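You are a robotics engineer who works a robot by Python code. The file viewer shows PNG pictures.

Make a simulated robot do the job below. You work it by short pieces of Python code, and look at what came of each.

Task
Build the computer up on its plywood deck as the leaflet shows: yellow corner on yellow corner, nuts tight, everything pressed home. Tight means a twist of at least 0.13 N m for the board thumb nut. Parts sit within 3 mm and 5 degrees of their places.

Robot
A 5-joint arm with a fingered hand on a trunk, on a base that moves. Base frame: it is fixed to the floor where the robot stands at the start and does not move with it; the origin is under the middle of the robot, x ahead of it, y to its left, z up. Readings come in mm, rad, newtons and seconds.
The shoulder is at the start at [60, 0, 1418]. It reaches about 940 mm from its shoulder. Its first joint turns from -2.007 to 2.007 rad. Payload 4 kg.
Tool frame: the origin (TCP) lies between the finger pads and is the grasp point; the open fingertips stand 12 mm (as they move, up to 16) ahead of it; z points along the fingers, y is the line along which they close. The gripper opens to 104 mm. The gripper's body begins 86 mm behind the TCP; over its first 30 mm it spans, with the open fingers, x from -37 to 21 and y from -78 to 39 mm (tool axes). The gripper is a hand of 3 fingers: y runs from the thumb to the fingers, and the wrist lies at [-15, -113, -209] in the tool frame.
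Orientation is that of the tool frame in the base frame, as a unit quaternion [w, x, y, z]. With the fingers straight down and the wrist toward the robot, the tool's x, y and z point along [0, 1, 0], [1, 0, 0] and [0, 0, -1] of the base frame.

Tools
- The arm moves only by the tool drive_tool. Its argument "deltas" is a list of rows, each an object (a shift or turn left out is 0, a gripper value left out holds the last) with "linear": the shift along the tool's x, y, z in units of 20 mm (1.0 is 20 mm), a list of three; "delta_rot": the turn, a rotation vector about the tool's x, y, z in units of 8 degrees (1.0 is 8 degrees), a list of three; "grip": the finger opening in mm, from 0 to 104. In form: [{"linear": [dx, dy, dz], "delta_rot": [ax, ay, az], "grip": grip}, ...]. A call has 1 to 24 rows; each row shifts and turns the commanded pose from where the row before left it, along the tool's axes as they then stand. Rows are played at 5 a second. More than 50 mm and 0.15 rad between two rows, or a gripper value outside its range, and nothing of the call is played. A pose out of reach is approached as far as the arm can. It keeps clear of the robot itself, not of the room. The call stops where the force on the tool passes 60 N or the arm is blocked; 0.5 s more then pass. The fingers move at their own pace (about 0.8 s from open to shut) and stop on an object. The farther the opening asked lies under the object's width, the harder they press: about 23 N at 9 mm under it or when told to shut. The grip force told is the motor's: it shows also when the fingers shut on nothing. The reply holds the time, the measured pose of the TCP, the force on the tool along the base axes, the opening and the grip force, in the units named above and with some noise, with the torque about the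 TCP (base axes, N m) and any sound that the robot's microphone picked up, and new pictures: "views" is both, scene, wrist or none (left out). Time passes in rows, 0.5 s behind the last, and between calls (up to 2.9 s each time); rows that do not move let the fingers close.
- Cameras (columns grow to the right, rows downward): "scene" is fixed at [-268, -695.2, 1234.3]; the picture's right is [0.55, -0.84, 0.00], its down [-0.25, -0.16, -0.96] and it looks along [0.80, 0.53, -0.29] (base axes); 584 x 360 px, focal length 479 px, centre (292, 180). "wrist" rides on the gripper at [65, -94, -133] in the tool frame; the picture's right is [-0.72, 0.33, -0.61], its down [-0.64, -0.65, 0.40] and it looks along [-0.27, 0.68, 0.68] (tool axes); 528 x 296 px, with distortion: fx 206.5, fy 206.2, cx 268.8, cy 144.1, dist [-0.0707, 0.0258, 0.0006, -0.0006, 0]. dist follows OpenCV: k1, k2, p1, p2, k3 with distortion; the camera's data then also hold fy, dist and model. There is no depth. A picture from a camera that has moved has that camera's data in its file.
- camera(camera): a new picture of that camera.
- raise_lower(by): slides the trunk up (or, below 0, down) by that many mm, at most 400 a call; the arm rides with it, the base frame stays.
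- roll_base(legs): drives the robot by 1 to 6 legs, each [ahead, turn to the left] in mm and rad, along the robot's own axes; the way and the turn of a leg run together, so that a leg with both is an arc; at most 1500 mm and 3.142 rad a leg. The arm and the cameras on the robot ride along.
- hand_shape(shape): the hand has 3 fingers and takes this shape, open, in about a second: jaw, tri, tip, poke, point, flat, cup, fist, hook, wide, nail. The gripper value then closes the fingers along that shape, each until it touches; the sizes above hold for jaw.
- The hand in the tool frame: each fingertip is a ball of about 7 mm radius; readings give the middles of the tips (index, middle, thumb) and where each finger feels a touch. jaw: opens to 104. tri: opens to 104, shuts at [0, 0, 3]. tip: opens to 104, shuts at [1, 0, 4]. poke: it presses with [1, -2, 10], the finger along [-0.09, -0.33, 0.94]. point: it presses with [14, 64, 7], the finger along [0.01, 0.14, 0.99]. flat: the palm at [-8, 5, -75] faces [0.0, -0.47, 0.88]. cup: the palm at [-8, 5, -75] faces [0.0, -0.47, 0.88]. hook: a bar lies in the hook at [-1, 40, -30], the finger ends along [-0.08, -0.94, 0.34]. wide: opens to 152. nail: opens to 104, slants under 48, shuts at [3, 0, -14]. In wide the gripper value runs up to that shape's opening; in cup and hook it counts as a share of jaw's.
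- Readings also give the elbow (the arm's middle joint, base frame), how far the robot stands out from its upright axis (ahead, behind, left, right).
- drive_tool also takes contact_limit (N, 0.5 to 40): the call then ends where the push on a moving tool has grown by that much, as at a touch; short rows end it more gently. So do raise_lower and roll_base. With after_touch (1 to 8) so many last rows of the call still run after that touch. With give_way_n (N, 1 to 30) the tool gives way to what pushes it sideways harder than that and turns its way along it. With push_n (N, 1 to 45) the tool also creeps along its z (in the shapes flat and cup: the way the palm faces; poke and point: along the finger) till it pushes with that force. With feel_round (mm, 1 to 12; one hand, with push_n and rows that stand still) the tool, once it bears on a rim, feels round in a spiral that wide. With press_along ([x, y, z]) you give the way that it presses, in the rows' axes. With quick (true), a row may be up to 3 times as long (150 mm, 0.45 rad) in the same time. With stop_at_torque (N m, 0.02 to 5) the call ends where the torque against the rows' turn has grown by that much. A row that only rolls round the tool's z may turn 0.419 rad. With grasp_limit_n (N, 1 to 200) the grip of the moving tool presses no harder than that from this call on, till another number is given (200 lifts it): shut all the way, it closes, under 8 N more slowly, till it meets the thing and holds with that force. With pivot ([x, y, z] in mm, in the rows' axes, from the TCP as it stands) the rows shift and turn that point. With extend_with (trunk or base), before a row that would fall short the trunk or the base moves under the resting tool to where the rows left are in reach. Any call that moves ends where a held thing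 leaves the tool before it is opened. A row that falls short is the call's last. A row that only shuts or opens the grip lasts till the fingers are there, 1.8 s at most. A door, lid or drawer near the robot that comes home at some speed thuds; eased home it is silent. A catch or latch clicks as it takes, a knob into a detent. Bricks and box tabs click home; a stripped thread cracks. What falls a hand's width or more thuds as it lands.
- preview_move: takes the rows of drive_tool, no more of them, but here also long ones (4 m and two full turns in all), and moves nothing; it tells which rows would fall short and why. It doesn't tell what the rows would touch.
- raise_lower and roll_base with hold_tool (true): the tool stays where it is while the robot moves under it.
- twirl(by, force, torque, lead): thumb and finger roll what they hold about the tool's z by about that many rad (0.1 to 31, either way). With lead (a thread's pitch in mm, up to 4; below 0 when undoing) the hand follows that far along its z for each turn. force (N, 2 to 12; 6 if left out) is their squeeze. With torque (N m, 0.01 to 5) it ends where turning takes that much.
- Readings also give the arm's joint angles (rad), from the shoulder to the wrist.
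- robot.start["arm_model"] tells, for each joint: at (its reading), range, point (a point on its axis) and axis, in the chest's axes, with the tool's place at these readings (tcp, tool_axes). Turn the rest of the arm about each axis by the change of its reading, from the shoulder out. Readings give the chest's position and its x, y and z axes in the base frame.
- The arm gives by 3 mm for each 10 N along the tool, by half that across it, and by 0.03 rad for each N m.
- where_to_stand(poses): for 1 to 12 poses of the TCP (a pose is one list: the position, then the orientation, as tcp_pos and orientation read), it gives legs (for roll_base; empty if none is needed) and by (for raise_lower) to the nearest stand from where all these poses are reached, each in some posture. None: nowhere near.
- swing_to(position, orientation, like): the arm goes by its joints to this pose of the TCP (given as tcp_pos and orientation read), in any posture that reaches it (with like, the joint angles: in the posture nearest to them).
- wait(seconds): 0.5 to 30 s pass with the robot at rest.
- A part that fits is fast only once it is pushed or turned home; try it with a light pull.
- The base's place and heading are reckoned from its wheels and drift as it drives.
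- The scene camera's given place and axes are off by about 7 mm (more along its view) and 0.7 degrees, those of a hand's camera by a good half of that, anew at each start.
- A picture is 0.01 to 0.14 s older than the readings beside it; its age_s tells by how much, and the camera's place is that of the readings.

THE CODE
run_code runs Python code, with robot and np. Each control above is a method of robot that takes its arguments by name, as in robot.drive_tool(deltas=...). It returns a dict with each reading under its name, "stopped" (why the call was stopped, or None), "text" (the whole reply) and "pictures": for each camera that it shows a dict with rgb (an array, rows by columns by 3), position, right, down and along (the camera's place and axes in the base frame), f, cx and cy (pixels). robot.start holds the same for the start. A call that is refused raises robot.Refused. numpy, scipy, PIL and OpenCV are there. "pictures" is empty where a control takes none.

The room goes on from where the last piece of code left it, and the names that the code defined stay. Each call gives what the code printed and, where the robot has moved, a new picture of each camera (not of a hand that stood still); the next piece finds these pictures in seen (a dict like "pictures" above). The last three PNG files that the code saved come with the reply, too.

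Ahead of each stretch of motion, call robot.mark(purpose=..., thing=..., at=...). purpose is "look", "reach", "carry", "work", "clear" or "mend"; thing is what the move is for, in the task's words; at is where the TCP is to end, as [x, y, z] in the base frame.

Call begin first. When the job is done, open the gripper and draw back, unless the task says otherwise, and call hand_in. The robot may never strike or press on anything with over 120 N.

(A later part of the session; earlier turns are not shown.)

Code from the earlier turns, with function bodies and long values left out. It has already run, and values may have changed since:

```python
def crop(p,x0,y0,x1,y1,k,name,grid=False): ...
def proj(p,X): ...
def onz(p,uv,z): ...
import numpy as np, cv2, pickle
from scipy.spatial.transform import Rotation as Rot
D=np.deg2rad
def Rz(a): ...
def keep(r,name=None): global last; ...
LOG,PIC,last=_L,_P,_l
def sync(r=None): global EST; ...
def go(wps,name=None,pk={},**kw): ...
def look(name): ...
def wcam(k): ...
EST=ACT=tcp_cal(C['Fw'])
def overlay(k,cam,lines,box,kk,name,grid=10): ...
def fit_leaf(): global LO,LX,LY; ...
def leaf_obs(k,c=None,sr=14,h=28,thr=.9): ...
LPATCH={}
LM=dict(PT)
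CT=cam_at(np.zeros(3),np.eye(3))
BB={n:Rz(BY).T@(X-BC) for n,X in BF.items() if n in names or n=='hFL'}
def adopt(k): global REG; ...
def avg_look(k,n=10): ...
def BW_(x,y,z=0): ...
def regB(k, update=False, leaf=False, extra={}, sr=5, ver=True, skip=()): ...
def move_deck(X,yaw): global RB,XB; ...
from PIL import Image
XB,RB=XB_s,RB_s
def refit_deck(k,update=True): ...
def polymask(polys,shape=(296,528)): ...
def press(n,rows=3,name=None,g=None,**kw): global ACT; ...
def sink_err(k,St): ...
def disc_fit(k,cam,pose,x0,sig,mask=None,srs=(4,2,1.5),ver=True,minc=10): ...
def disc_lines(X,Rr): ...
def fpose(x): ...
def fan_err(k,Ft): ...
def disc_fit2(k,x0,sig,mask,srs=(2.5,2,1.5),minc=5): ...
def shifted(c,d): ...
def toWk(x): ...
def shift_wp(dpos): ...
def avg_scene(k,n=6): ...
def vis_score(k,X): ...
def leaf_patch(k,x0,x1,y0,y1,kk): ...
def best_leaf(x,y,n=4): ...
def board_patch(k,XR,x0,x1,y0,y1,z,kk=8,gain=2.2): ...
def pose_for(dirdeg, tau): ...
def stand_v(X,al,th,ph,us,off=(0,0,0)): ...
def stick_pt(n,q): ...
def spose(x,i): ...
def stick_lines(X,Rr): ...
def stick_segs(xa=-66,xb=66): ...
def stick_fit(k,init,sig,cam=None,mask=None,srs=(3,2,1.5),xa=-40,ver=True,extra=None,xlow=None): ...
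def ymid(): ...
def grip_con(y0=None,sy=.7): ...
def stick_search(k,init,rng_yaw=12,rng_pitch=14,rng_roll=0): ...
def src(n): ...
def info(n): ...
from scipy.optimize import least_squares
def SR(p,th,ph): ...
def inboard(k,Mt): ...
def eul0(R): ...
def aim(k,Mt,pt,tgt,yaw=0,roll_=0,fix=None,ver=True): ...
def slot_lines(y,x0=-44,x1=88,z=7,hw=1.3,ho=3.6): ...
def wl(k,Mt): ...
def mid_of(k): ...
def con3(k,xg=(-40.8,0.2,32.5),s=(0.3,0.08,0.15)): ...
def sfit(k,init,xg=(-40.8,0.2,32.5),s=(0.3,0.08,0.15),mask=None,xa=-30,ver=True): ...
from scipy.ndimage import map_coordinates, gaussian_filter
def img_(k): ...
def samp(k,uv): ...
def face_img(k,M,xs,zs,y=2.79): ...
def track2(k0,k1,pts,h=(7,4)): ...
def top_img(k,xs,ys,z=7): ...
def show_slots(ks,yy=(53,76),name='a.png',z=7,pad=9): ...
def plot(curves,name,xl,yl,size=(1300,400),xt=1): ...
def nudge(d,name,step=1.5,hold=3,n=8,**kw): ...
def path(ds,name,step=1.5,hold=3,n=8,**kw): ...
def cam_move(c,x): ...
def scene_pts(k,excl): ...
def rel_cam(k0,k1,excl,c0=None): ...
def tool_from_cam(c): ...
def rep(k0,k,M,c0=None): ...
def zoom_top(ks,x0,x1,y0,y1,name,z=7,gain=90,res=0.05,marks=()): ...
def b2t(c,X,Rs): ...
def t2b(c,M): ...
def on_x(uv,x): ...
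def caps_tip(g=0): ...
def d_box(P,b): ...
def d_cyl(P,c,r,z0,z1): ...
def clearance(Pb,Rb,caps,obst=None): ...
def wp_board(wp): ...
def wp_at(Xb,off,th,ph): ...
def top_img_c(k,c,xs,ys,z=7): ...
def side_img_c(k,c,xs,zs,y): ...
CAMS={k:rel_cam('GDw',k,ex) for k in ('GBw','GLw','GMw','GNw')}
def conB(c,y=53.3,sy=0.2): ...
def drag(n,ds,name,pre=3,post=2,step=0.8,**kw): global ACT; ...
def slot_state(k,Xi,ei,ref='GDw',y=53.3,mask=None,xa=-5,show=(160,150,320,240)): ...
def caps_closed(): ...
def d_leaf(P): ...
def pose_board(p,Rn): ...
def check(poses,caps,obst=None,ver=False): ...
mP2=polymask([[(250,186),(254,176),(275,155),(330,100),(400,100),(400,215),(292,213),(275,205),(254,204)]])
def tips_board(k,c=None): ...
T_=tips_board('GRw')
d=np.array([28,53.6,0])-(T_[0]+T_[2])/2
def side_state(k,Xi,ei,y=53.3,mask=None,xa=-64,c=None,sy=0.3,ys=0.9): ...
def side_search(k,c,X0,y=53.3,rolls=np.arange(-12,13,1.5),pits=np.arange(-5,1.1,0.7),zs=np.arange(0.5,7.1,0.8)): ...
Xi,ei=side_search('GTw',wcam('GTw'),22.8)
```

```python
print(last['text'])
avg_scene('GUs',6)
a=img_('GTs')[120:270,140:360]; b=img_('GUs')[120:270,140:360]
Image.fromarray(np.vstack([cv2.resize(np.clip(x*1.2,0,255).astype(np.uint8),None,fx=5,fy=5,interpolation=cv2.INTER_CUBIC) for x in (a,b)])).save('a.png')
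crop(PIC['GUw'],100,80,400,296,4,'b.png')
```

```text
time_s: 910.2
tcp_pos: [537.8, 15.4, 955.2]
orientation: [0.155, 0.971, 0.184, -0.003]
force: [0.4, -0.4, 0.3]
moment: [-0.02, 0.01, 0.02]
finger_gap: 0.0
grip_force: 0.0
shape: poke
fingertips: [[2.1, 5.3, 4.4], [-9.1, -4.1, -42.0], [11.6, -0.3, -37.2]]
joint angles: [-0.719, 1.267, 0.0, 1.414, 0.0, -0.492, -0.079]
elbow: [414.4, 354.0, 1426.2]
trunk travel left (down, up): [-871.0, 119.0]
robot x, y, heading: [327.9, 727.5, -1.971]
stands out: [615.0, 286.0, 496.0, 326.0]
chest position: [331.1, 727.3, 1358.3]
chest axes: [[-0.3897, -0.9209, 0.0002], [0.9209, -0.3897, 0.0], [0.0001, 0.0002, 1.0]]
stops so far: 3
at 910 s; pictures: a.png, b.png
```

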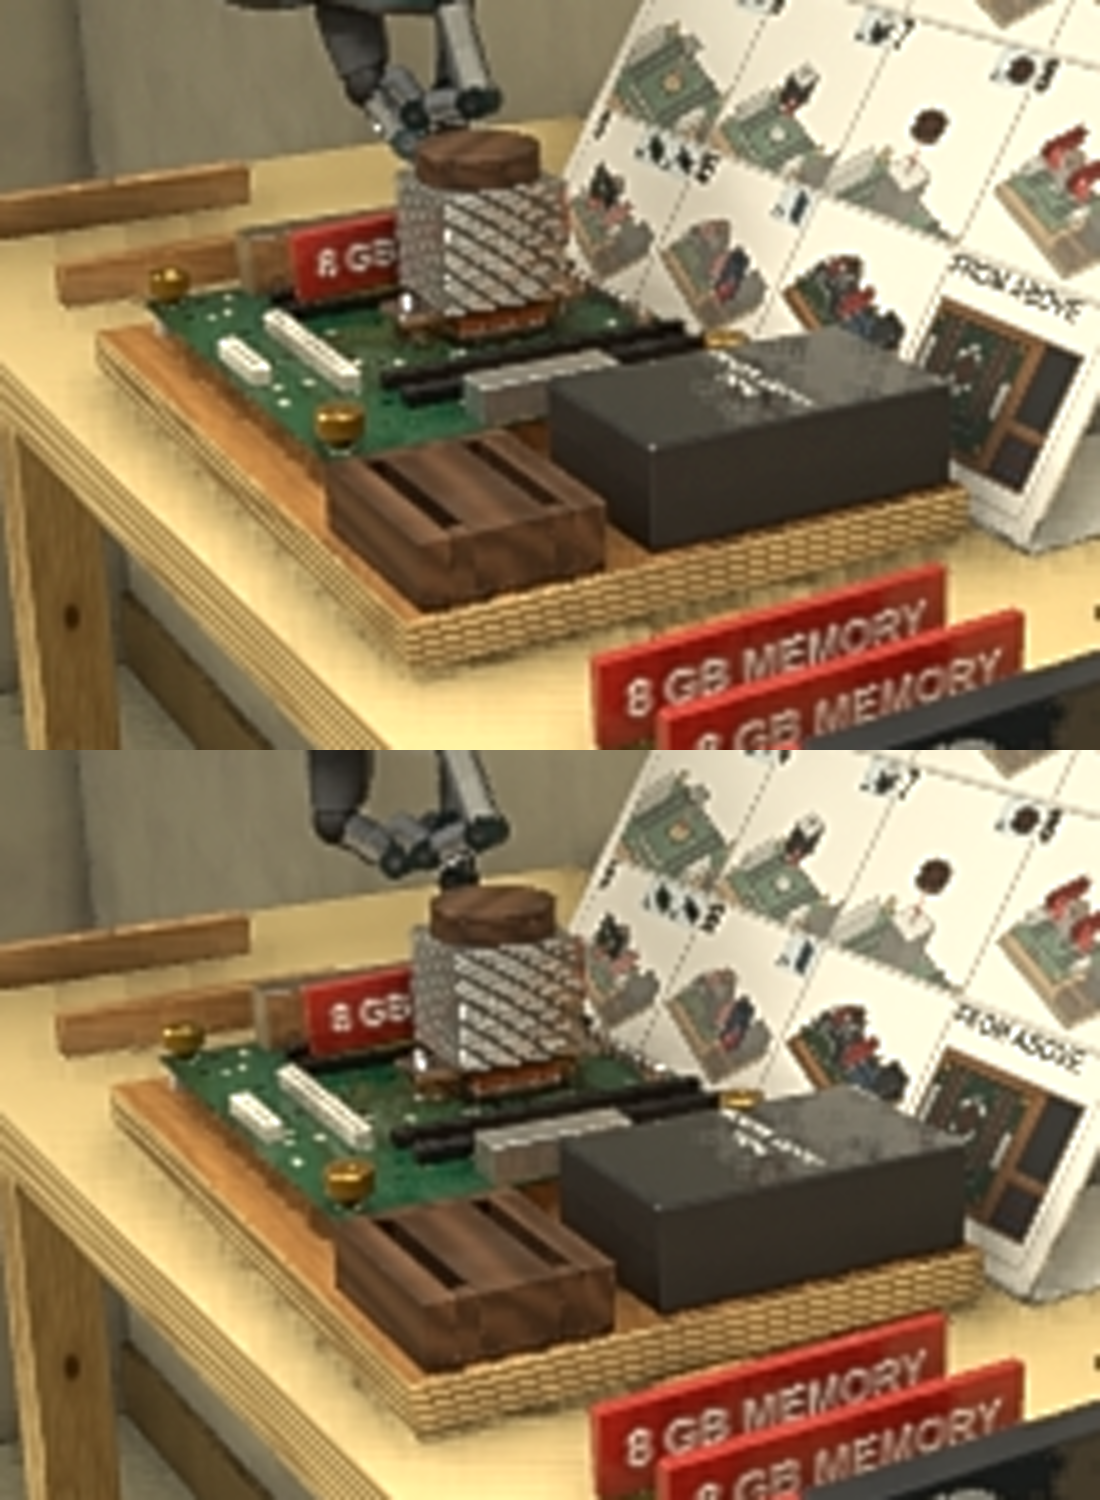

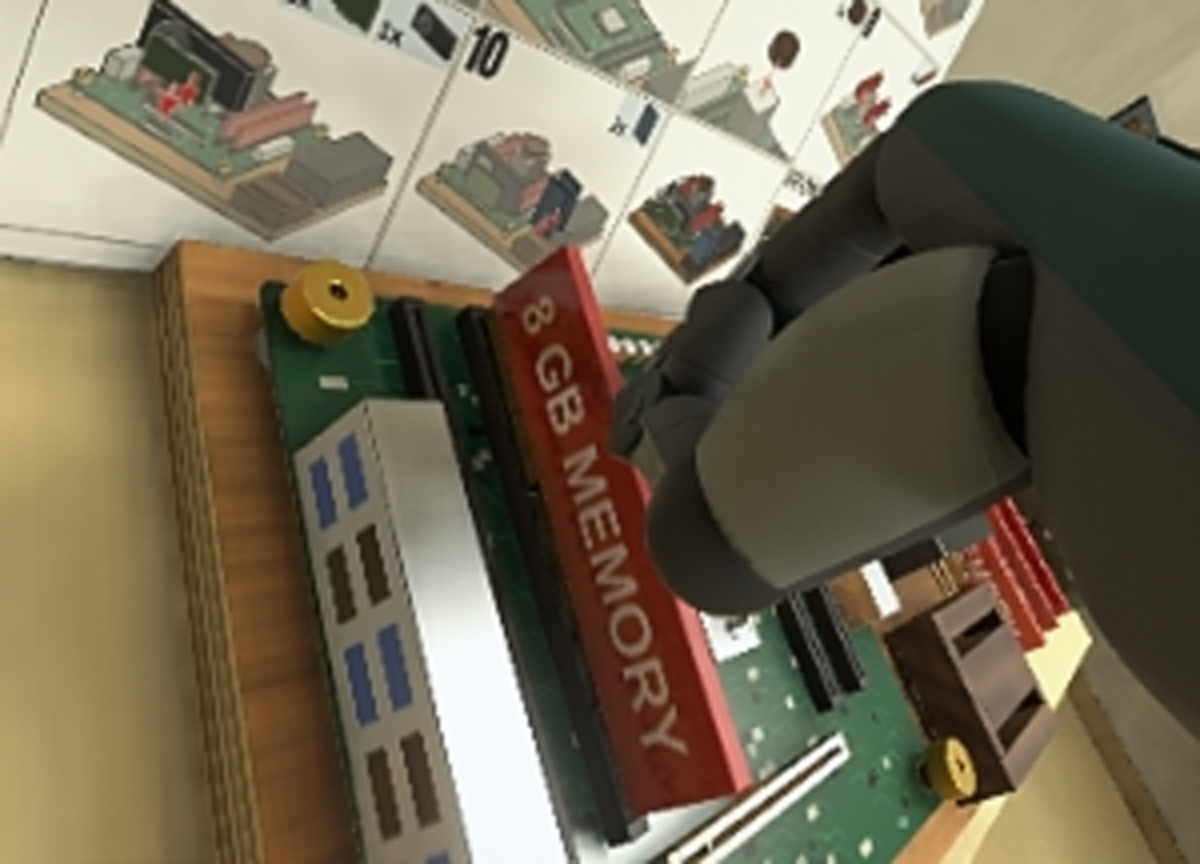

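```python
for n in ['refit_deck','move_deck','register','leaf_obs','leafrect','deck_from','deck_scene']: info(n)
def flow(k0,k1,pts,h=6):
    a=np.clip(img_(k0).mean(-1),0,255).astype(np.uint8); b=np.clip(img_(k1).mean(-1),0,255).astype(np.uint8)
    p=np.array(pts,np.float32); q,st,er=cv2.calcOpticalFlowPyrLK(a,b,p,None,winSize=(2*h+1,2*h+1),maxLevel=1,criteria=(3,50,0.001))
    return (q-p)
pts={'leaf title':(315,78),'leaf 1':(291,100),'leaf 4':(373,120),'leaf 8':(353,160),'leaf above':(338,192),'leaf 9':(262,158),'stick2':(300,250),'ssd':(432,195),'gfx':(330,285),'FL nut':(174,177),'FR nut':(208,205),'bay':(228,222),'psu':(270,210),'fan':(235,151),'rail':(152,176)}
for n,d in zip(pts,flow('GTs','GUs',list(pts.values()))): print(n,d.round(2))
c=wcam('GUw')
for uv,nb in (((184.5,152.7),(85,104)),((339.8,272.3),(-85,-104))):
    print(onz(c,np.array(uv),909.0).round(1),BW_(*nb,14.4).round(1))
```

```text
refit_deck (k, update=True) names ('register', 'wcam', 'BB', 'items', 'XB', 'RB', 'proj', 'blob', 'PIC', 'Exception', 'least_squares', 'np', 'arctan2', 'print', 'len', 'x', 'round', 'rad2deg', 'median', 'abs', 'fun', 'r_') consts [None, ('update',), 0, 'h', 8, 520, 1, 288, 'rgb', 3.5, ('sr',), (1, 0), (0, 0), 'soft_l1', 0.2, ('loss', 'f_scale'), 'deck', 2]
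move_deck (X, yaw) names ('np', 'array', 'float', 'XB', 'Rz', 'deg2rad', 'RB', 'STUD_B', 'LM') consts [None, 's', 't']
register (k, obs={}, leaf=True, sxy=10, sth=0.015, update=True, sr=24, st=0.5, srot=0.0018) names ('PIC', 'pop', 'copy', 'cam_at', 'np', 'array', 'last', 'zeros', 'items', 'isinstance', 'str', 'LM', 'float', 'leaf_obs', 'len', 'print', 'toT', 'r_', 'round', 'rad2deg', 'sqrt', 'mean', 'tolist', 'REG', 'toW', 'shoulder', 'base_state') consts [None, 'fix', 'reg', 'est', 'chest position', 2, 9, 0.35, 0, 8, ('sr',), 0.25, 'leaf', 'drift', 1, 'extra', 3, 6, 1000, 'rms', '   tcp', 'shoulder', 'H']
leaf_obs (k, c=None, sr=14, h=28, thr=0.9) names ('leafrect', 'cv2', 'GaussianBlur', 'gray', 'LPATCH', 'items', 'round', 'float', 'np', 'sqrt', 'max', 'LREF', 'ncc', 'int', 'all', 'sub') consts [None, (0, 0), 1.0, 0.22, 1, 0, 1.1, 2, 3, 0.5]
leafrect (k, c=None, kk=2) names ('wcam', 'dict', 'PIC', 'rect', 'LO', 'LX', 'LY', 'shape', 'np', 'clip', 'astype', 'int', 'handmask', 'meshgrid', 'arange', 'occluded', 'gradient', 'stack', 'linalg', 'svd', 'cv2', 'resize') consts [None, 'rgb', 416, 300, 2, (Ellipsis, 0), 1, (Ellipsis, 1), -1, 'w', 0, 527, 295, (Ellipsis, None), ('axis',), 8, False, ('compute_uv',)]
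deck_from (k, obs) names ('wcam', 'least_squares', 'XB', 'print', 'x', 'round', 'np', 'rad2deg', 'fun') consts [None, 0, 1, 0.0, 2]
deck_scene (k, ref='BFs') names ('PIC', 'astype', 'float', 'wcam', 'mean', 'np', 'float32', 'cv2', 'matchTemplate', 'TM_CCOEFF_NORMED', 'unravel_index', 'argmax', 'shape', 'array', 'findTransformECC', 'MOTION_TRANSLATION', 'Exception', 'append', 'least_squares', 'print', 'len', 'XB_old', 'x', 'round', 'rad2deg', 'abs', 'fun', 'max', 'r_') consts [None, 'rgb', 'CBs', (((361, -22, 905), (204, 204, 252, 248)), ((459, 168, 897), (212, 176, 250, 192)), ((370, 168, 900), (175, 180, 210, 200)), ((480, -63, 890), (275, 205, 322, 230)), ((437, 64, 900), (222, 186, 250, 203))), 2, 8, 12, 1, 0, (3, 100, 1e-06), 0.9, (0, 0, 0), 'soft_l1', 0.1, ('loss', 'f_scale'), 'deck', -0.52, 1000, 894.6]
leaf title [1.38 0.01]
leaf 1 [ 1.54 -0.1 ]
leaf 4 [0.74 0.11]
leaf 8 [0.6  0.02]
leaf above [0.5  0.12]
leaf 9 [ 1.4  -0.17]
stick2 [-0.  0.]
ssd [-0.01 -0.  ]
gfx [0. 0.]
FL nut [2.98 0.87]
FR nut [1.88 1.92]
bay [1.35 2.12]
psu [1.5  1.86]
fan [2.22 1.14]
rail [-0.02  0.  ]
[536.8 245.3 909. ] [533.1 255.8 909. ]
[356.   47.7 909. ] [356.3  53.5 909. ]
at 910 s; pictures: none, as the robot has not moved
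```

```python
XB_prev,RB_prev=XB.copy(),RB.copy()
print(list(LM.keys())[:12],len(LM)); print(list(LPATCH.items())[:3]); print(LO,LX,LY); print(list(BB.items())[:30])
ob=leaf_obs('GUw',sr=24); print(len(ob), list(ob.items())[:2] if isinstance(ob,dict) else ob[:2])
import dis
dis.dis(move_deck)
```

```text
['hFR', 'hFL', 'hBR', 'sFLt', 'sBLt', 'sp1', 'sp2', 'n1', 'n2', 'tFL', 'hsp', 'ssd1a'] 164
[('L95_40', ('Bw', 95, 40)), ('L145_40', ('Bw', 145, 40)), ('L195_40', ('Bw', 195, 40))]
[ 713.297  310.026 1123.568] [-0.01 -1.    0.  ] [-0.502  0.005 -0.865]
[('l0', array([ 68.639, 100.021,   0.005])), ('l1', array([54.426, 91.933,  0.005])), ('l3', array([25.951, 66.123,  0.005])), ('l4', array([76.503, 43.323,  0.005])), ('l5', array([76.352, 36.988,  0.005])), ('l6', array([33.956, 36.499,  0.005])), ('l7', array([ 73.178, -22.461,   0.005])), ('l8', array([ 67.336, -41.131,   0.005])), ('l9', array([ 36.856, -36.153,   0.005])), ('l10', array([ 24.361, -34.602,   0.005])), ('l11', array([-59.704, 100.526,   0.005])), ('l12', array([-66.888,  81.138,   0.005])), ('l13', array([-75.622,  76.824,   0.005])), ('l14', array([-38.569,  26.631,   0.005])), ('l15', array([-46.918,  16.68 ,   0.005])), ('l16', array([-46.243,  -8.696,   0.005])), ('l17', array([-28.018, -23.051,   0.005])), ('l18', array([-40.358, -36.838,   0.005])), ('l19', array([ -7.   , -36.481,   0.005])), ('l20', array([-13.336, -36.343,   0.005])), ('l21', array([  6.884, -65.008,   0.005])), ('l22', array([ 22.883, -66.438,   0.005])), ('l23', array([ 42.569, -84.8  ,   0.005])), ('l24', array([ 83.291, -90.671,   0.005])), ('l25', array([-72.846, -80.714,   0.005])), ('l26', array([-86.962, -46.723,   0.005])), ('d0', array([66.61 , 26.353,  0.005])), ('d1', array([65.54 , 16.606,  0.005])), ('d2', array([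 2.543, 41.893,  0.005])), ('d3', array([-14.287,  33.598,   0.005]))]
55 [('L645_40', array([344.857,  35.681], dtype=float32)), ('L545_88', array([330.581,  32.597], dtype=float32))]
  1           RESUME                   0

  3           LOAD_GLOBAL              0 (np)
              LOAD_ATTR                3 (array + NULL|self)
              LOAD_FAST                0 (X)
              LOAD_GLOBAL              4 (float)
              CALL                     2
              STORE_GLOBAL             3 (XB)
              LOAD_GLOBAL              9 (Rz + NULL)
              LOAD_GLOBAL              0 (np)
              LOAD_ATTR               11 (deg2rad + NULL|self)
              LOAD_FAST                1 (yaw)
              CALL                     1
              CALL                     1
              STORE_GLOBAL             6 (RB)

  4           LOAD_GLOBAL             14 (STUD_B)
              GET_ITER
      L1:     FOR_ITER                39 (to L2)
              STORE_FAST               2 (n)
              LOAD_GLOBAL              6 (XB)
              LOAD_GLOBAL             12 (RB)
              LOAD_GLOBAL             14 (STUD_B)
              LOAD_FAST                2 (n)
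              BINARY_SUBSCR
              BINARY_OP                4 (@)
              BINARY_OP                0 (+)
              LOAD_GLOBAL             16 (LM)
              LOAD_CONST               1 ('s')
              LOAD_FAST                2 (n)
              BINARY_OP                0 (+)
              LOAD_CONST               2 ('t')
              BINARY_OP                0 (+)
              STORE_SUBSCR
              JUMP_BACKWARD           41 (to L1)
      L2:     END_FOR
              POP_TOP
              RETURN_CONST             0 (None)
at 910 s; pictures: none, as the robot has not moved
```

```python
PIC['GUw'].pop('fix',None)
c=wcam('GUw')
ob=leaf_obs('GUw',sr=24); names=list(ob); P=np.array([LM[n] for n in names]); uv=np.array([ob[n] for n in names])
C0=np.array([572,100,0.])
def mv(P,x): return (P-C0)@Rz(D(x[2])).T+C0+np.array([x[0],x[1],0])
s=least_squares(lambda x:(proj(c,mv(P,x))-uv).ravel(),[0,0,0],loss='soft_l1',f_scale=0.2); print('leaf move',s.x.round(2),np.median(np.abs(s.fun)).round(2))
xl=s.x
LEAF_OLD=(LO.copy(),LX.copy(),LY.copy(),{n:np.array(v).copy() for n,v in LM.items() if n.startswith('L')})
LO=mv(LO[None],xl)[0]; LX=Rz(D(xl[2]))@LX; LY=Rz(D(xl[2]))@LY
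for n in LPATCH:
    if n in LM: LM[n]=mv(np.array(LM[n],float)[None],xl)[0]
move_deck((446.4,146.5,894.6),-3.2)
print(refit_deck('GUw')); print(XB,np.rad2deg(np.arctan2(RB[1,0],RB[0,0])))
regB('GUw',update=True,leaf=True); adopt('GUw'); ACT=EST
Xi,ei=side_search('GUw',wcam('GUw'),22.8)
mK=polymask([[(250,186),(254,172),(275,148),(330,100),(400,100),(400,215),(285,236),(268,232),(259,212),(259,200),(252,197)]])
Xs_,es_=side_state('GUw',Xi,ei,mask=mK)
```

```text
leaf move [ 3.48  0.93 -0.49] 0.05
reg GUw leaf 56 drift [-0.2 -0.1] 0.01 extra [-0.08  0.05  0.04] [-0.  -0.4  0.5] rms 0.08 []
   tcp [479.1 212.9 956.2] shoulder [   9.6  728.3 1358.4] H -89.89
deck 10 [447.37 146.2 ] -2.67 0.1
(array([447.37 , 146.203, 894.6  ]), np.float64(-2.6701389368644906))
[446.4 146.5 894.6] -3.2
regB 7 of 11 reg GUw leaf 56 drift [0.1 0.1] -0.01 extra [ 0.35 -0.25 -0.2 ] [1.  0.4 1.4] rms 0.24    tcp [478.9 213.2 956.2] shoulder [   9.6  728.8 1358.4] H -89.92
tcp [478.7 213.3 956.6] dz 0.4
search (np.float64(114.99189805897011), array([22.8  , 53.143,  6.9  ]), (np.float64(-3.0), np.float64(-2.8999999999999995), 0))
GUw stick [ 0.13 -0.66 -0.03  1.45  0.3   0.08] [(0, 48, -0.09, 0.11), (1, 55, 0.06, 0.06), (2, 86, 0.01, 0.08), (3, 12, 0.02, 0.08), (4, 2, -0.09, 0.03)]
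stick [22.78 53.32  6.65] [-1.6 -2.6  0.1] front [-43.16  53.25   3.66] rear [88.71 53.4   9.64] tips [[34.5, 65.5, 59.2], [29.5, 86.4, 96.5]]
at 910 s; pictures: a.png, b.png
```

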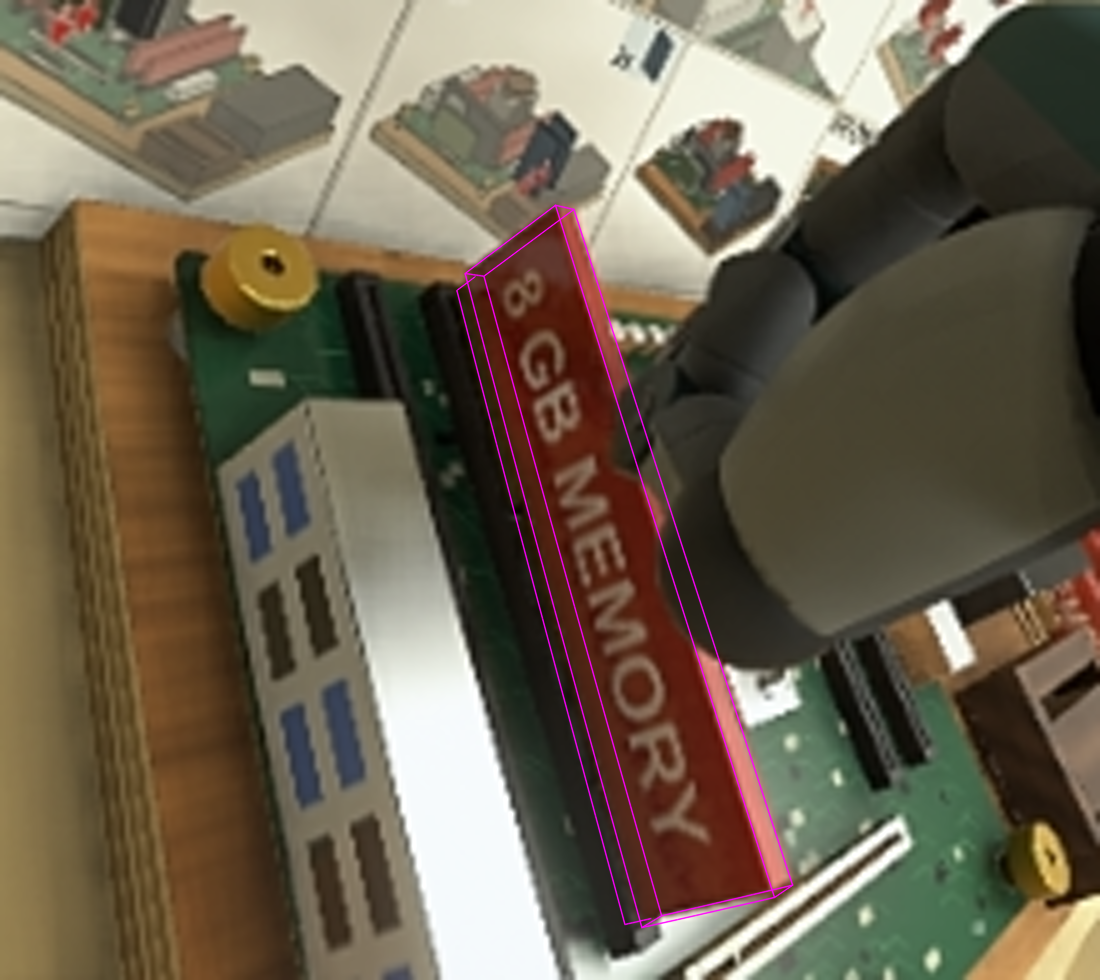

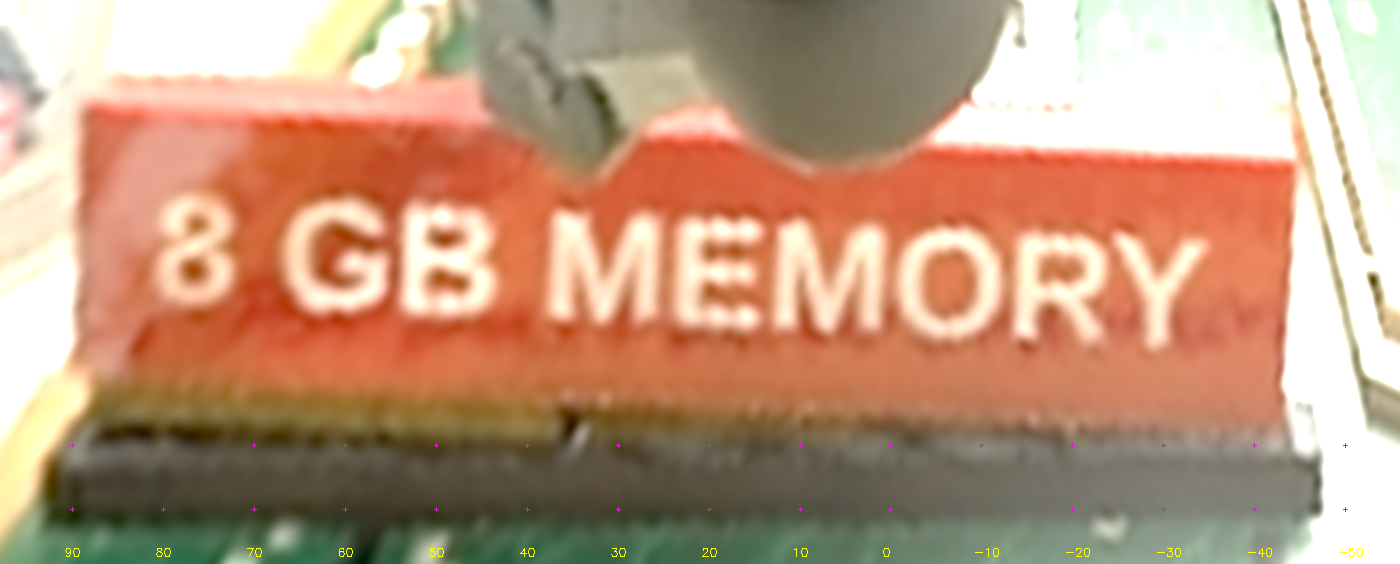

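```python
move_deck((447.37,146.2,894.6),-2.67)
regB('GUw',update=True,leaf=True); adopt('GUw'); ACT=EST
Xs_,es_=side_state('GUw',Xs_,es_,mask=mK)
T_=tips_board('GUw')
top=Xs_+Rot.from_euler('xyz',es_,degrees=True).as_matrix()@[4,0,37.2]; print(top)
P,R=tool_from_cam(wcam('GUw')); tipb=RB.T@(P+R@[1,-2,10]-XB); print('poke point',tipb, 'finger dir',RB.T@R@[-0.09,-0.33,0.94])
d=np.array([top[0],top[1]+1.2,top[2]+12.5])-T_[0]; print(d)
go([shift_wp(d)],'GV',pk=dict(step=4))
avg_look('GVw',6); regB('GVw',update=False,leaf=True)
Xs_,es_=side_state('GVw',Xs_,es_,mask=mK)
```

```text
regB 8 of 11 reg GUw leaf 56 drift [0.1 0. ] -0.0 extra [-0.05  0.04  0.03] [ 0.  -0.4  0.6] rms 0.1    tcp [479.1 212.9 956.2] shoulder [   9.7  728.4 1358.4] H -89.91
tcp [479.  212.9 956.2] dz -0.0
GUw stick [-0.62  0.14 -0.39 -0.21 -0.38 -0.13] [(0, 48, -0.1, 0.12), (1, 55, 0.05, 0.06), (2, 86, 0.01, 0.08), (3, 12, 0.02, 0.08), (4, 2, -0.08, 0.03)]
stick [22.37 53.25  6.53] [-1.8 -3.  -0.1] front [-43.54  53.31   3.1 ] rear [88.28 53.18  9.96] tips [[34.5, 65.1, 58.9], [29.7, 86.1, 96.1]]
[24.431 54.384 43.868]
poke point [29.565 67.576 51.409] finger dir [-0.128 -0.091 -0.988]
[-10.049  -9.525  -2.497]
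t 911.5 az,th,ph [-49.8  35.4  -4.6] F [-0.8 -1.5 -0.9] M [ 0.026 -0.011 -0.01 ] gap 0.0 gf 0.1 
   | stops so far: 3
   rows 5 est [468.8 203.6 953.8] meas-cmd [ 0.7 -0.6  0.2] [0.02 0.04 0.1 ] tips [[1.9, -1.2, 2.8], [-9.2, -3.4, -47.2], [6.0, -2.8, -41.3]]
regB 9 of 10 reg GVw leaf 56 drift [0.1 0.1] -0.01 extra [-0.1   0.07  0.06] [0.5 0.2 0.6] rms 0.1    tcp [469.5 203.9 953.8] shoulder [  10.   727.9 1358.4] H -89.9
GVw stick [-0.21 -0.01 -0.06 -0.01 -0.05  0.02] [(0, 54, -0.06, 0.12), (1, 85, 0.03, 0.09), (2, 87, 0.01, 0.08), (3, 13, 0.01, 0.14), (4, 2, -0.04, 0.04)]
stick [22.18 53.24  6.5 ] [-1.8 -3.  -0. ] front [-43.72  53.29   3.01] rear [88.09 53.19  9.99] tips [[20.3, 60.1, 55.8], [14.5, 75.3, 97.0]]
at 912 s; pictures: scene, wrist, a.png, b.png
```

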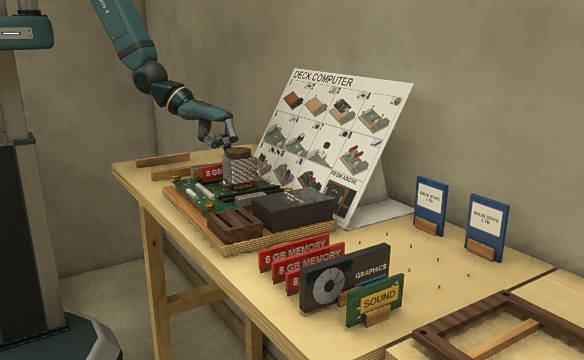

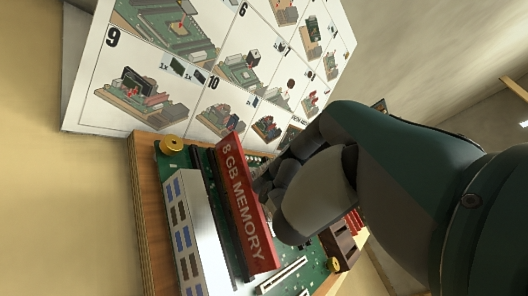

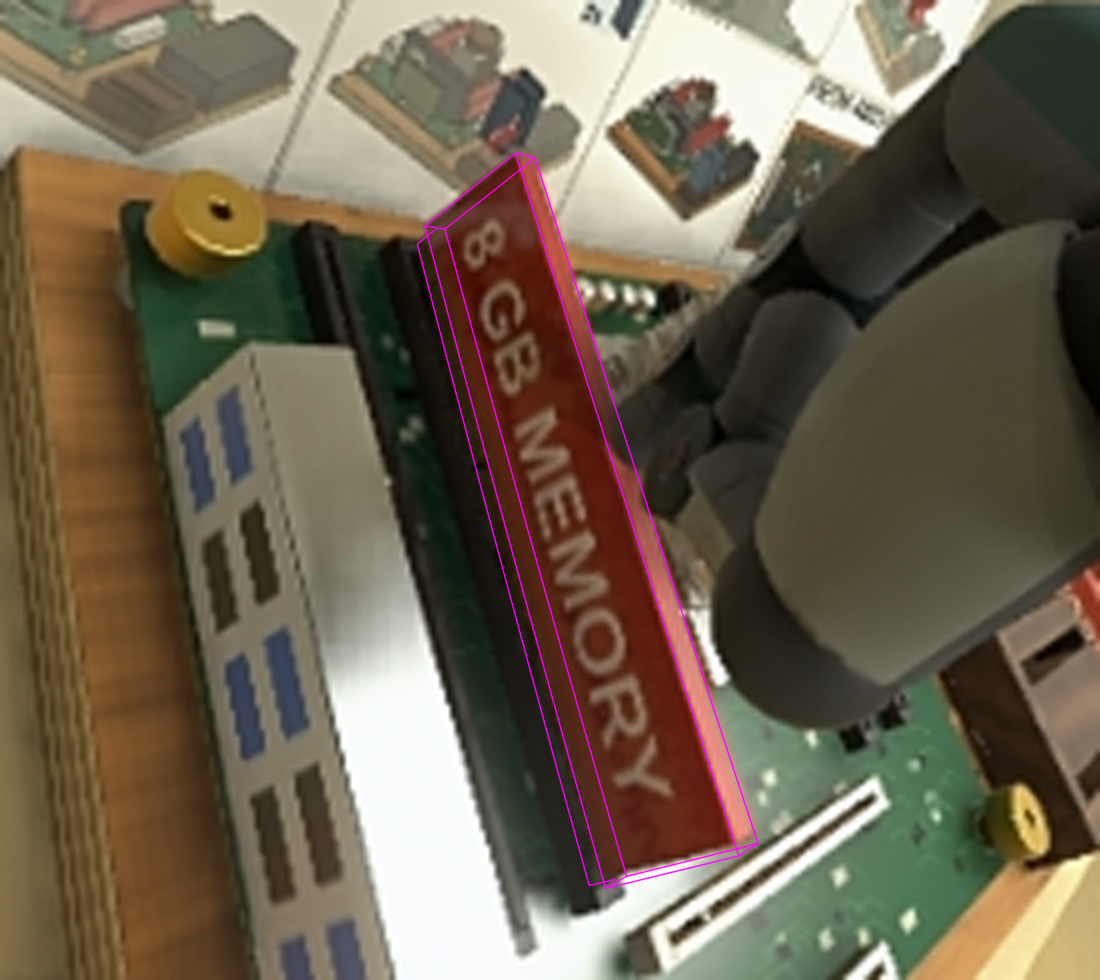

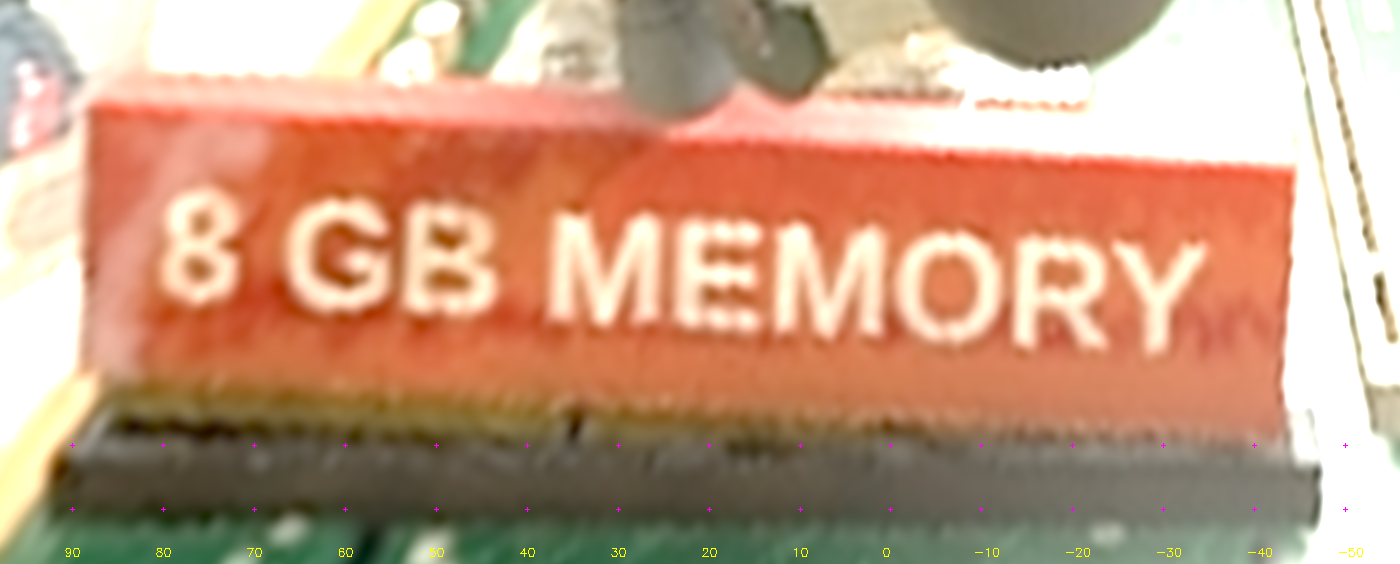

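```python
go([shift_wp((3,-5.6,-2.5))],None,pk=dict(step=3.5))
press(14,rows=7,name='GW')
print([l for l in last['text'].split('\n') if 'heard' in l or 'mean' in l])
avg_look('GWw',6); regB('GWw',update=False,leaf=True)
Xi,ei=side_search('GWw',wcam('GWw'),22.5)
Xs_,es_=side_state('GWw',Xi,ei,mask=mK)
```

```text
t 912.6 az,th,ph [-49.9  35.4  -4.6] F [-0.6 -0.3 -0.4] M [0.015 0.017 0.02 ] gap 0.0 gf 0.0 
   | stops so far: 3
   rows 4 est [471.7 198.1 951.4] meas-cmd [0.4 0.6 0.4] [0.02 0.09 0.16] tips [[1.9, -1.2, 2.8], [-9.2, -3.4, -47.2], [6.0, -2.8, -41.3]]
t 914.3 az,th,ph [-50.1  34.8  -4.6] F [-3.8 -1.1 12.9] M [-0.016 -0.115 -0.01 ] gap 0.0 gf 0.1 
   | mean force: [-2.96, 0.29, 11.43]
   | touch: [[5.1, 4.9, 11.1], -, -]
   | stops so far: 3
   tcp [470.2 197.5 947.2] [[2.2, 1.4, 2.9], [-9.2, -3.4, -47.2], [6.0, -2.8, -41.3]]
['mean force: [-2.96, 0.29, 11.43]']
regB 8 of 9 reg GWw leaf 53 drift [0. 0.] -0.0 extra [-0.06  0.05  0.04] [-0.7 -0.9 -0.2] rms 0.1    tcp [470.2 196.5 947.2] shoulder [   7.5  730.6 1358.9] H -89.91
search (np.float64(138.70171394888817), array([22.5  , 53.379,  6.9  ]), (np.float64(1.5), np.float64(-2.8999999999999995), 0))
GWw stick [-0.56 -0.24  0.02  0.53  0.06 -0.09] [(0, 55, -0.05, 0.12), (1, 57, 0.03, 0.12), (2, 92, 0.0, 0.06), (3, 14, 0.01, 0.12), (4, 2, -0.18, 0.02)]
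stick [21.91 53.36  6.84] [ 2.  -2.8 -0.1] front [-44.01  53.46   3.58] rear [87.83 53.27 10.11] tips [[23.6, 51.1, 50.2], [15.5, 68.2, 90.5]]
at 914 s; pictures: scene, wrist, a.png, b.png
```

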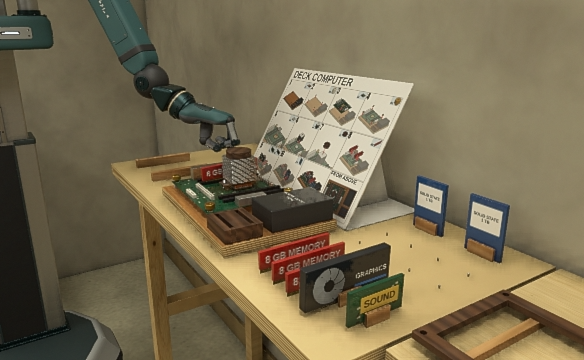

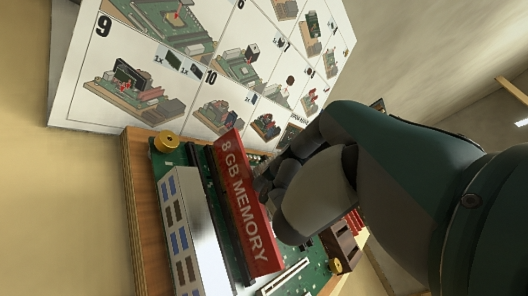

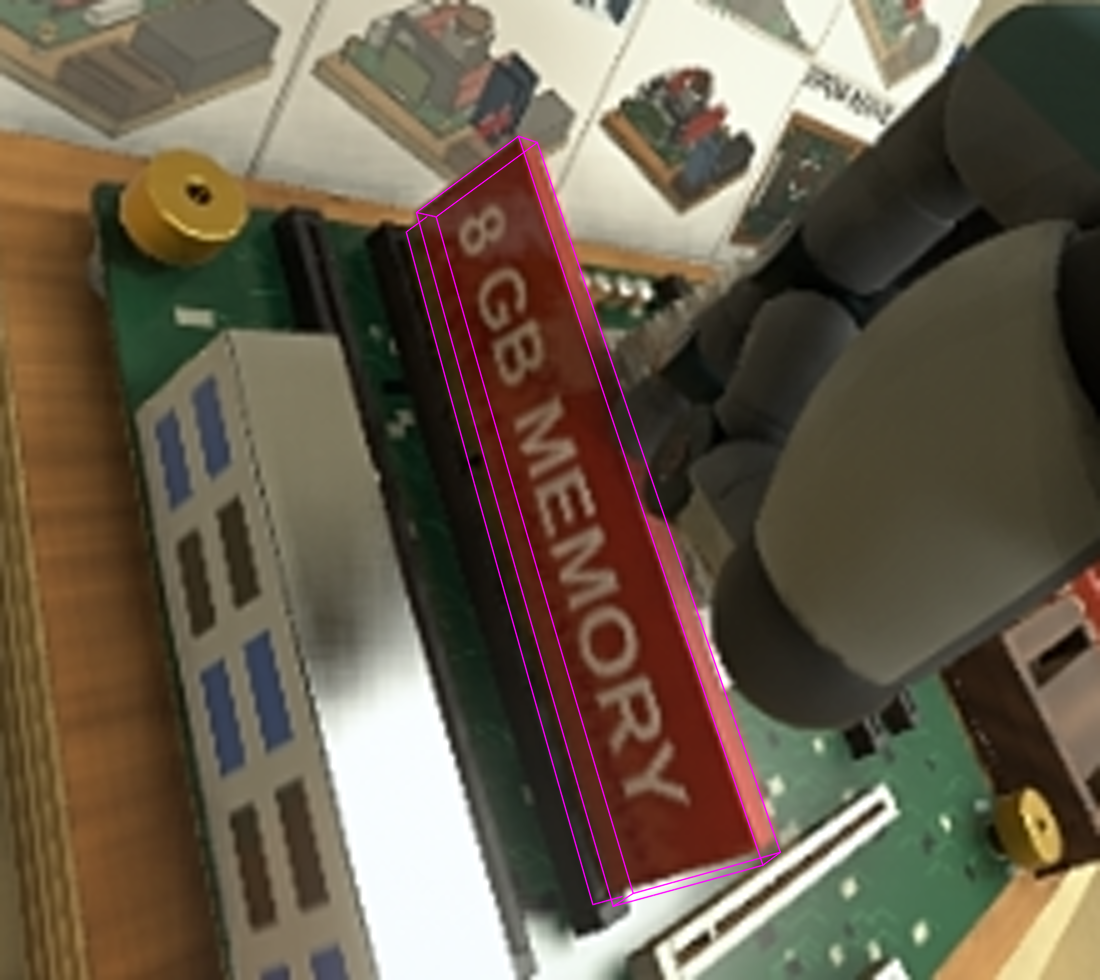

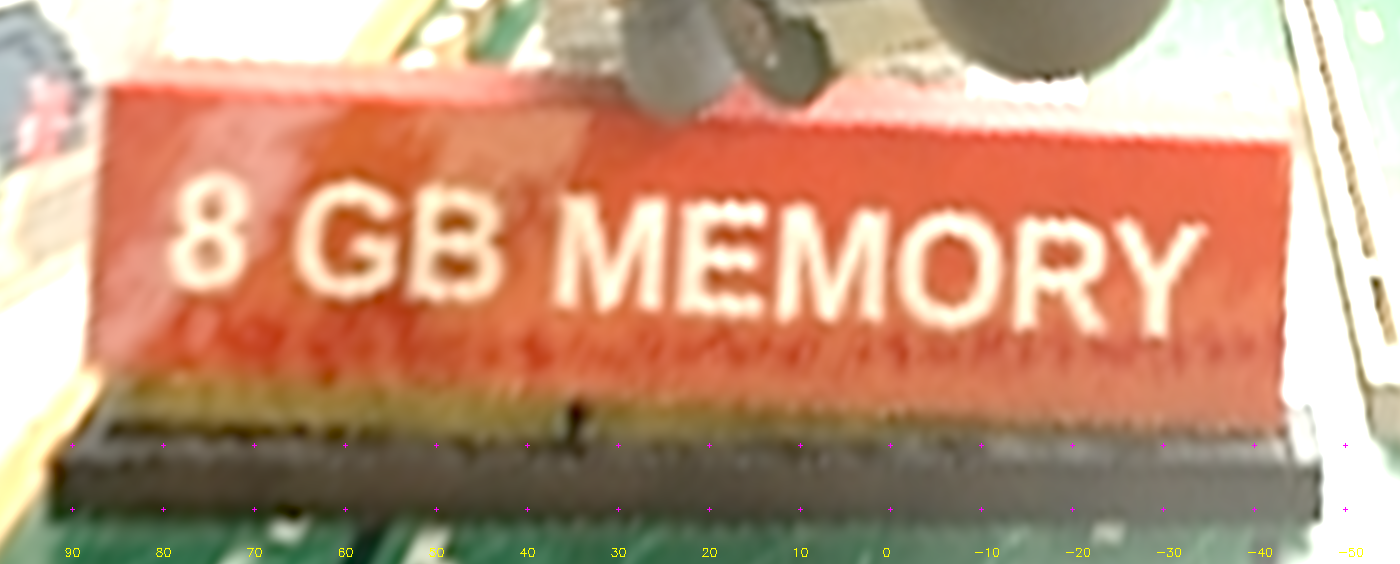

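```python
drag(4,[(-5.5,0,0)],'GX',pre=4,post=3,step=0.7)
print([l for l in last['text'].split('\n') if 'heard' in l or 'mean' in l])
regB('GXw',update=False,leaf=True)
Xi,ei=side_search('GXw',wcam('GXw'),22.3)
Xs_,es_=side_state('GXw',Xi,ei,mask=mK)
```

```text
t 917.7 az,th,ph [-50.4  35.1  -5. ] F [ 0.6 -0.2  4.3] M [-0.004  0.009 -0.03 ] gap 0.0 gf 0.1 
   | mean force: [0.38, 0.11, 3.56]
   | touch: [[5.8, 3.0, 9.1], [-15.6, 31.9, -22.2], -]
   | stops so far: 3
   tips [[1.6, -0.7, 3.0], [-9.2, -3.4, -47.2], [6.0, -2.8, -41.3]]
['mean force: [0.38, 0.11, 3.56]']
regB 5 of 6 reg GXw leaf 52 drift [0. 0.] -0.0 extra [-0.51  0.34  0.27] [-0.3 -0.3 -0.1] rms 0.1    tcp [465.1 196.9 946.3] shoulder [  10.5  729.1 1358.5] H -89.9
search (np.float64(127.40026870902068), array([22.3, 53.3,  6.9]), (np.float64(0.0), np.float64(-2.8999999999999995), 0))
GXw stick [-0.07 -0.12 -0.06  0.33  0.26 -0.26] [(0, 55, -0.01, 0.09), (1, 56, 0.04, 0.13), (2, 91, -0.01, 0.08), (3, 14, 0.09, 0.24), (4, 2, -0.07, 0.07)]
stick [22.09 53.18  6.64] [ 0.3 -2.6 -0.3] front [-43.83  53.47   3.6 ] rear [88.02 52.88  9.67] tips [[16.5, 52.3, 47.9], [10.5, 68.5, 89.0]]
at 918 s; pictures: scene, wrist, a.png, b.png
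```

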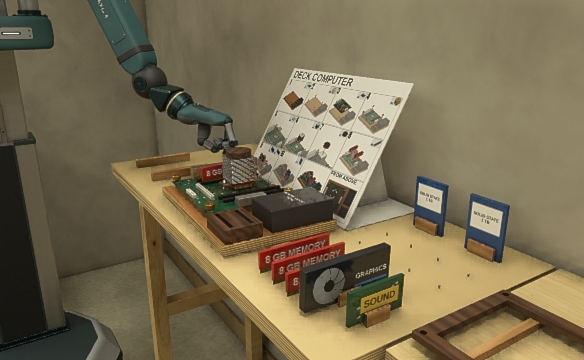

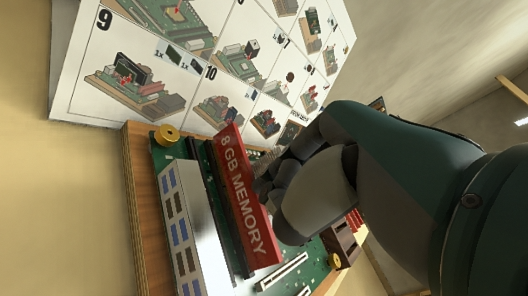

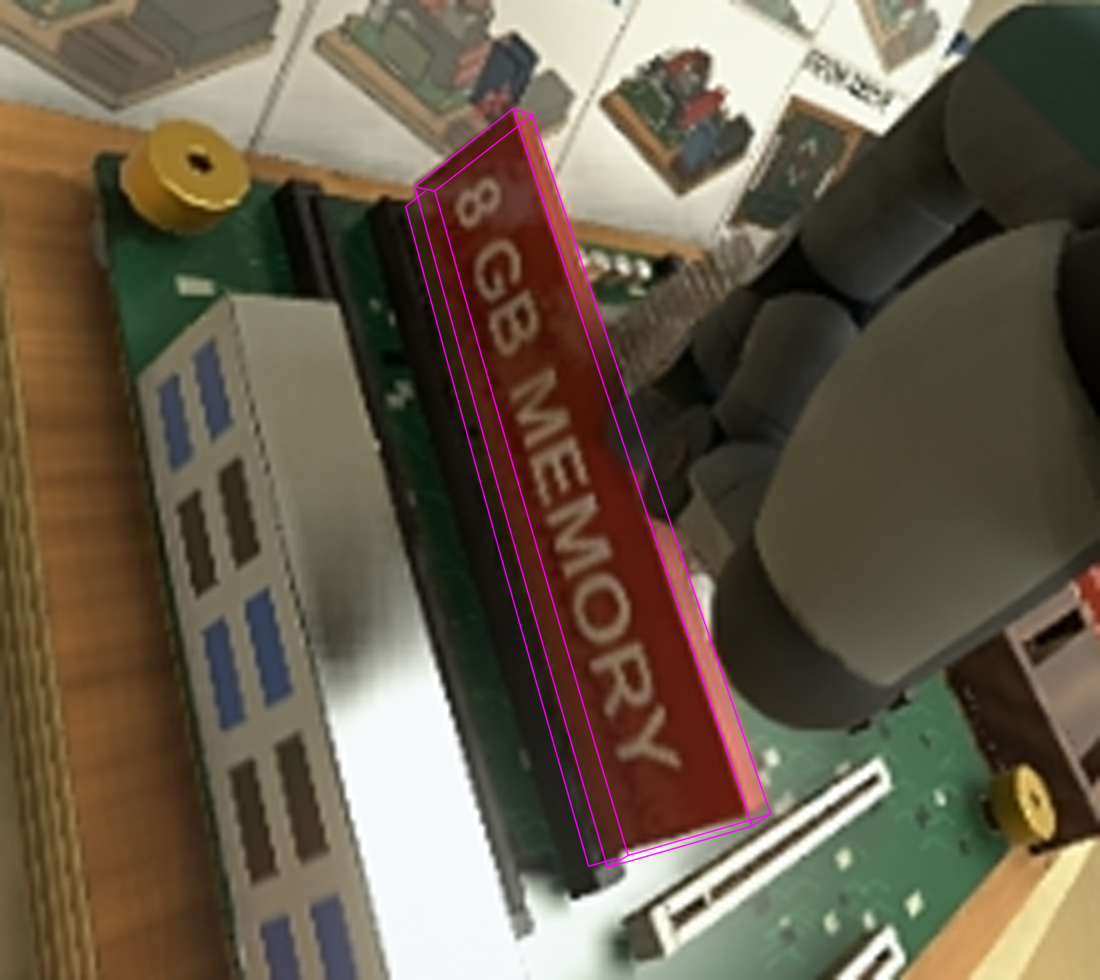

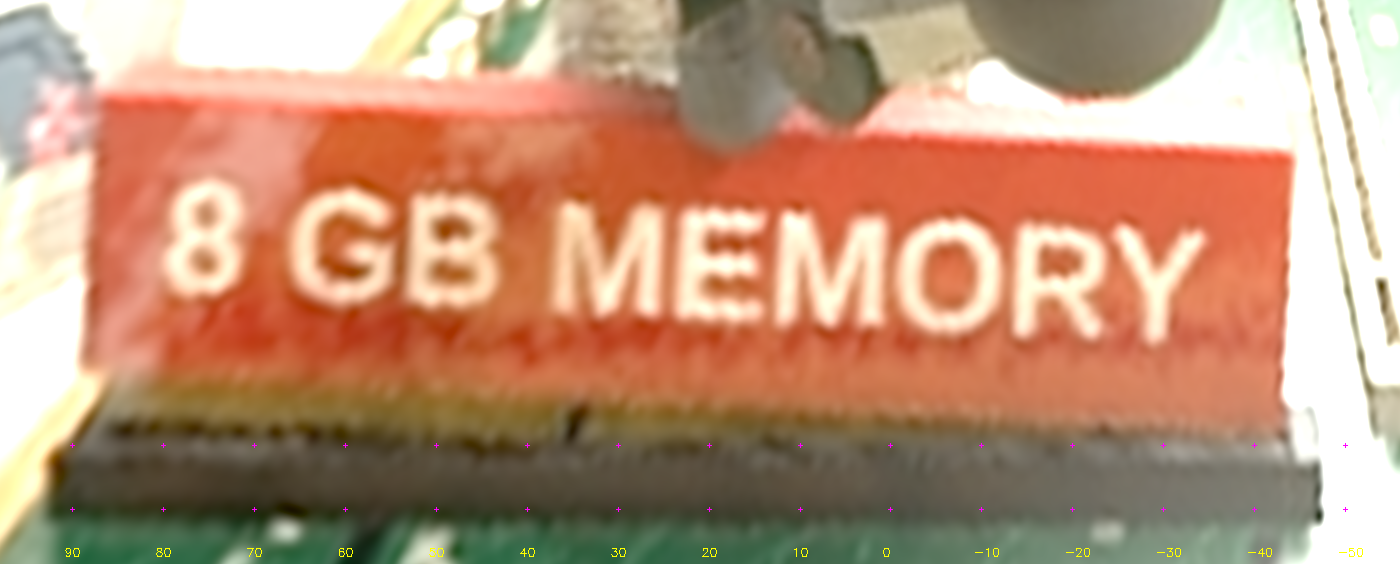

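```python
P,R=tool_from_cam(wcam('GXw')); print('touch',(RB.T@(P+R@[-15.6,31.9,-22.2]-XB)).round(1),'idx',(RB.T@(P+R@[5.8,3,9.1]-XB)).round(1),'tcp',(RB.T@(P-XB)).round(1))
def caps_poke():
    return [((1.9,-1,2.9),(4,6,-10),7.5),((4,6,-10),(6,21,-30),8.5),((6,21,-30),(8,37,-68),9.5),
      ((-10,37,-68),(-11,26,-28),9.5),((-11,26,-28),(-10,4,-30),8.5),((-10,4,-30),(-9,-3,-47),8),
      ((6,-3,-41),(4,-22,-30),8),((4,-22,-30),(0,-42,-48),10),((0,-42,-52),(-2,-26,-85),17),
      ((-18,28,-72),(12,28,-72),13),((-22,20,-95),(-22,-60,-110),16),((6,20,-95),(6,-60,-110),16),
      ((-8,-50,-120),(-15,-113,-209),42),((65,-94,-133),(65,-94,-140),22)]
print(clearance(RB.T@(P-XB),RB.T@R,caps_poke()))
OFFK=(1.9,-1,2.9)
for th in (20,27,35,43,50):
    row=[]
    for ph in (-45,-35,-25,-15,-5,5):
        wp=wp_at((27,53.3,45),OFFK,th,ph); Pb,Rb=wp_board(wp)
        cl=clearance(Pb,Rb,caps_poke()); m=min(v[0] for v in cl.values()); f=Rb@[-0.09,-0.33,0.94]
        row.append('%5.1f(%5.2f,%5.2f)'%(m,f[0],f[1]))
    print(th,' '.join(row))
crop(PIC['GXs'],180,100,280,200,10,'a.png')
```

```text
touch [22.5 25.4 83. ] idx [23.1 51.2 42.9] tcp [15.3 51.5 51. ]
{'sink': (10.0, 3), 'fan': (-0.6, 3), 'port': (37.6, 0), 'leaf': (125.6, 0)}
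20  18.3(-0.22,-0.70)  18.3(-0.18,-0.60)  18.3(-0.12,-0.50)  12.9(-0.05,-0.39)   7.5( 0.04,-0.29)   3.1( 0.14,-0.18)
27  18.3(-0.28,-0.64)  18.3(-0.25,-0.53)  16.3(-0.19,-0.42)   9.8(-0.12,-0.31)   4.0(-0.04,-0.20)  -0.7( 0.06,-0.10)
35  18.3(-0.35,-0.57)  17.9(-0.33,-0.45)  13.8(-0.28,-0.33)   6.8(-0.21,-0.21)   0.5(-0.13,-0.10)  -4.4(-0.03, 0.01)
43  18.3(-0.42,-0.49)  13.4(-0.41,-0.37)   9.4(-0.37,-0.24)   4.8(-0.31,-0.12)  -2.0(-0.22, 0.00)  -7.8(-0.12, 0.11)
50  15.9(-0.49,-0.43)   9.9(-0.48,-0.30)   5.1(-0.44,-0.16)   2.1(-0.38,-0.03)  -3.5(-0.30, 0.09) -10.0(-0.20, 0.20)
at 918 s; pictures: a.png
```

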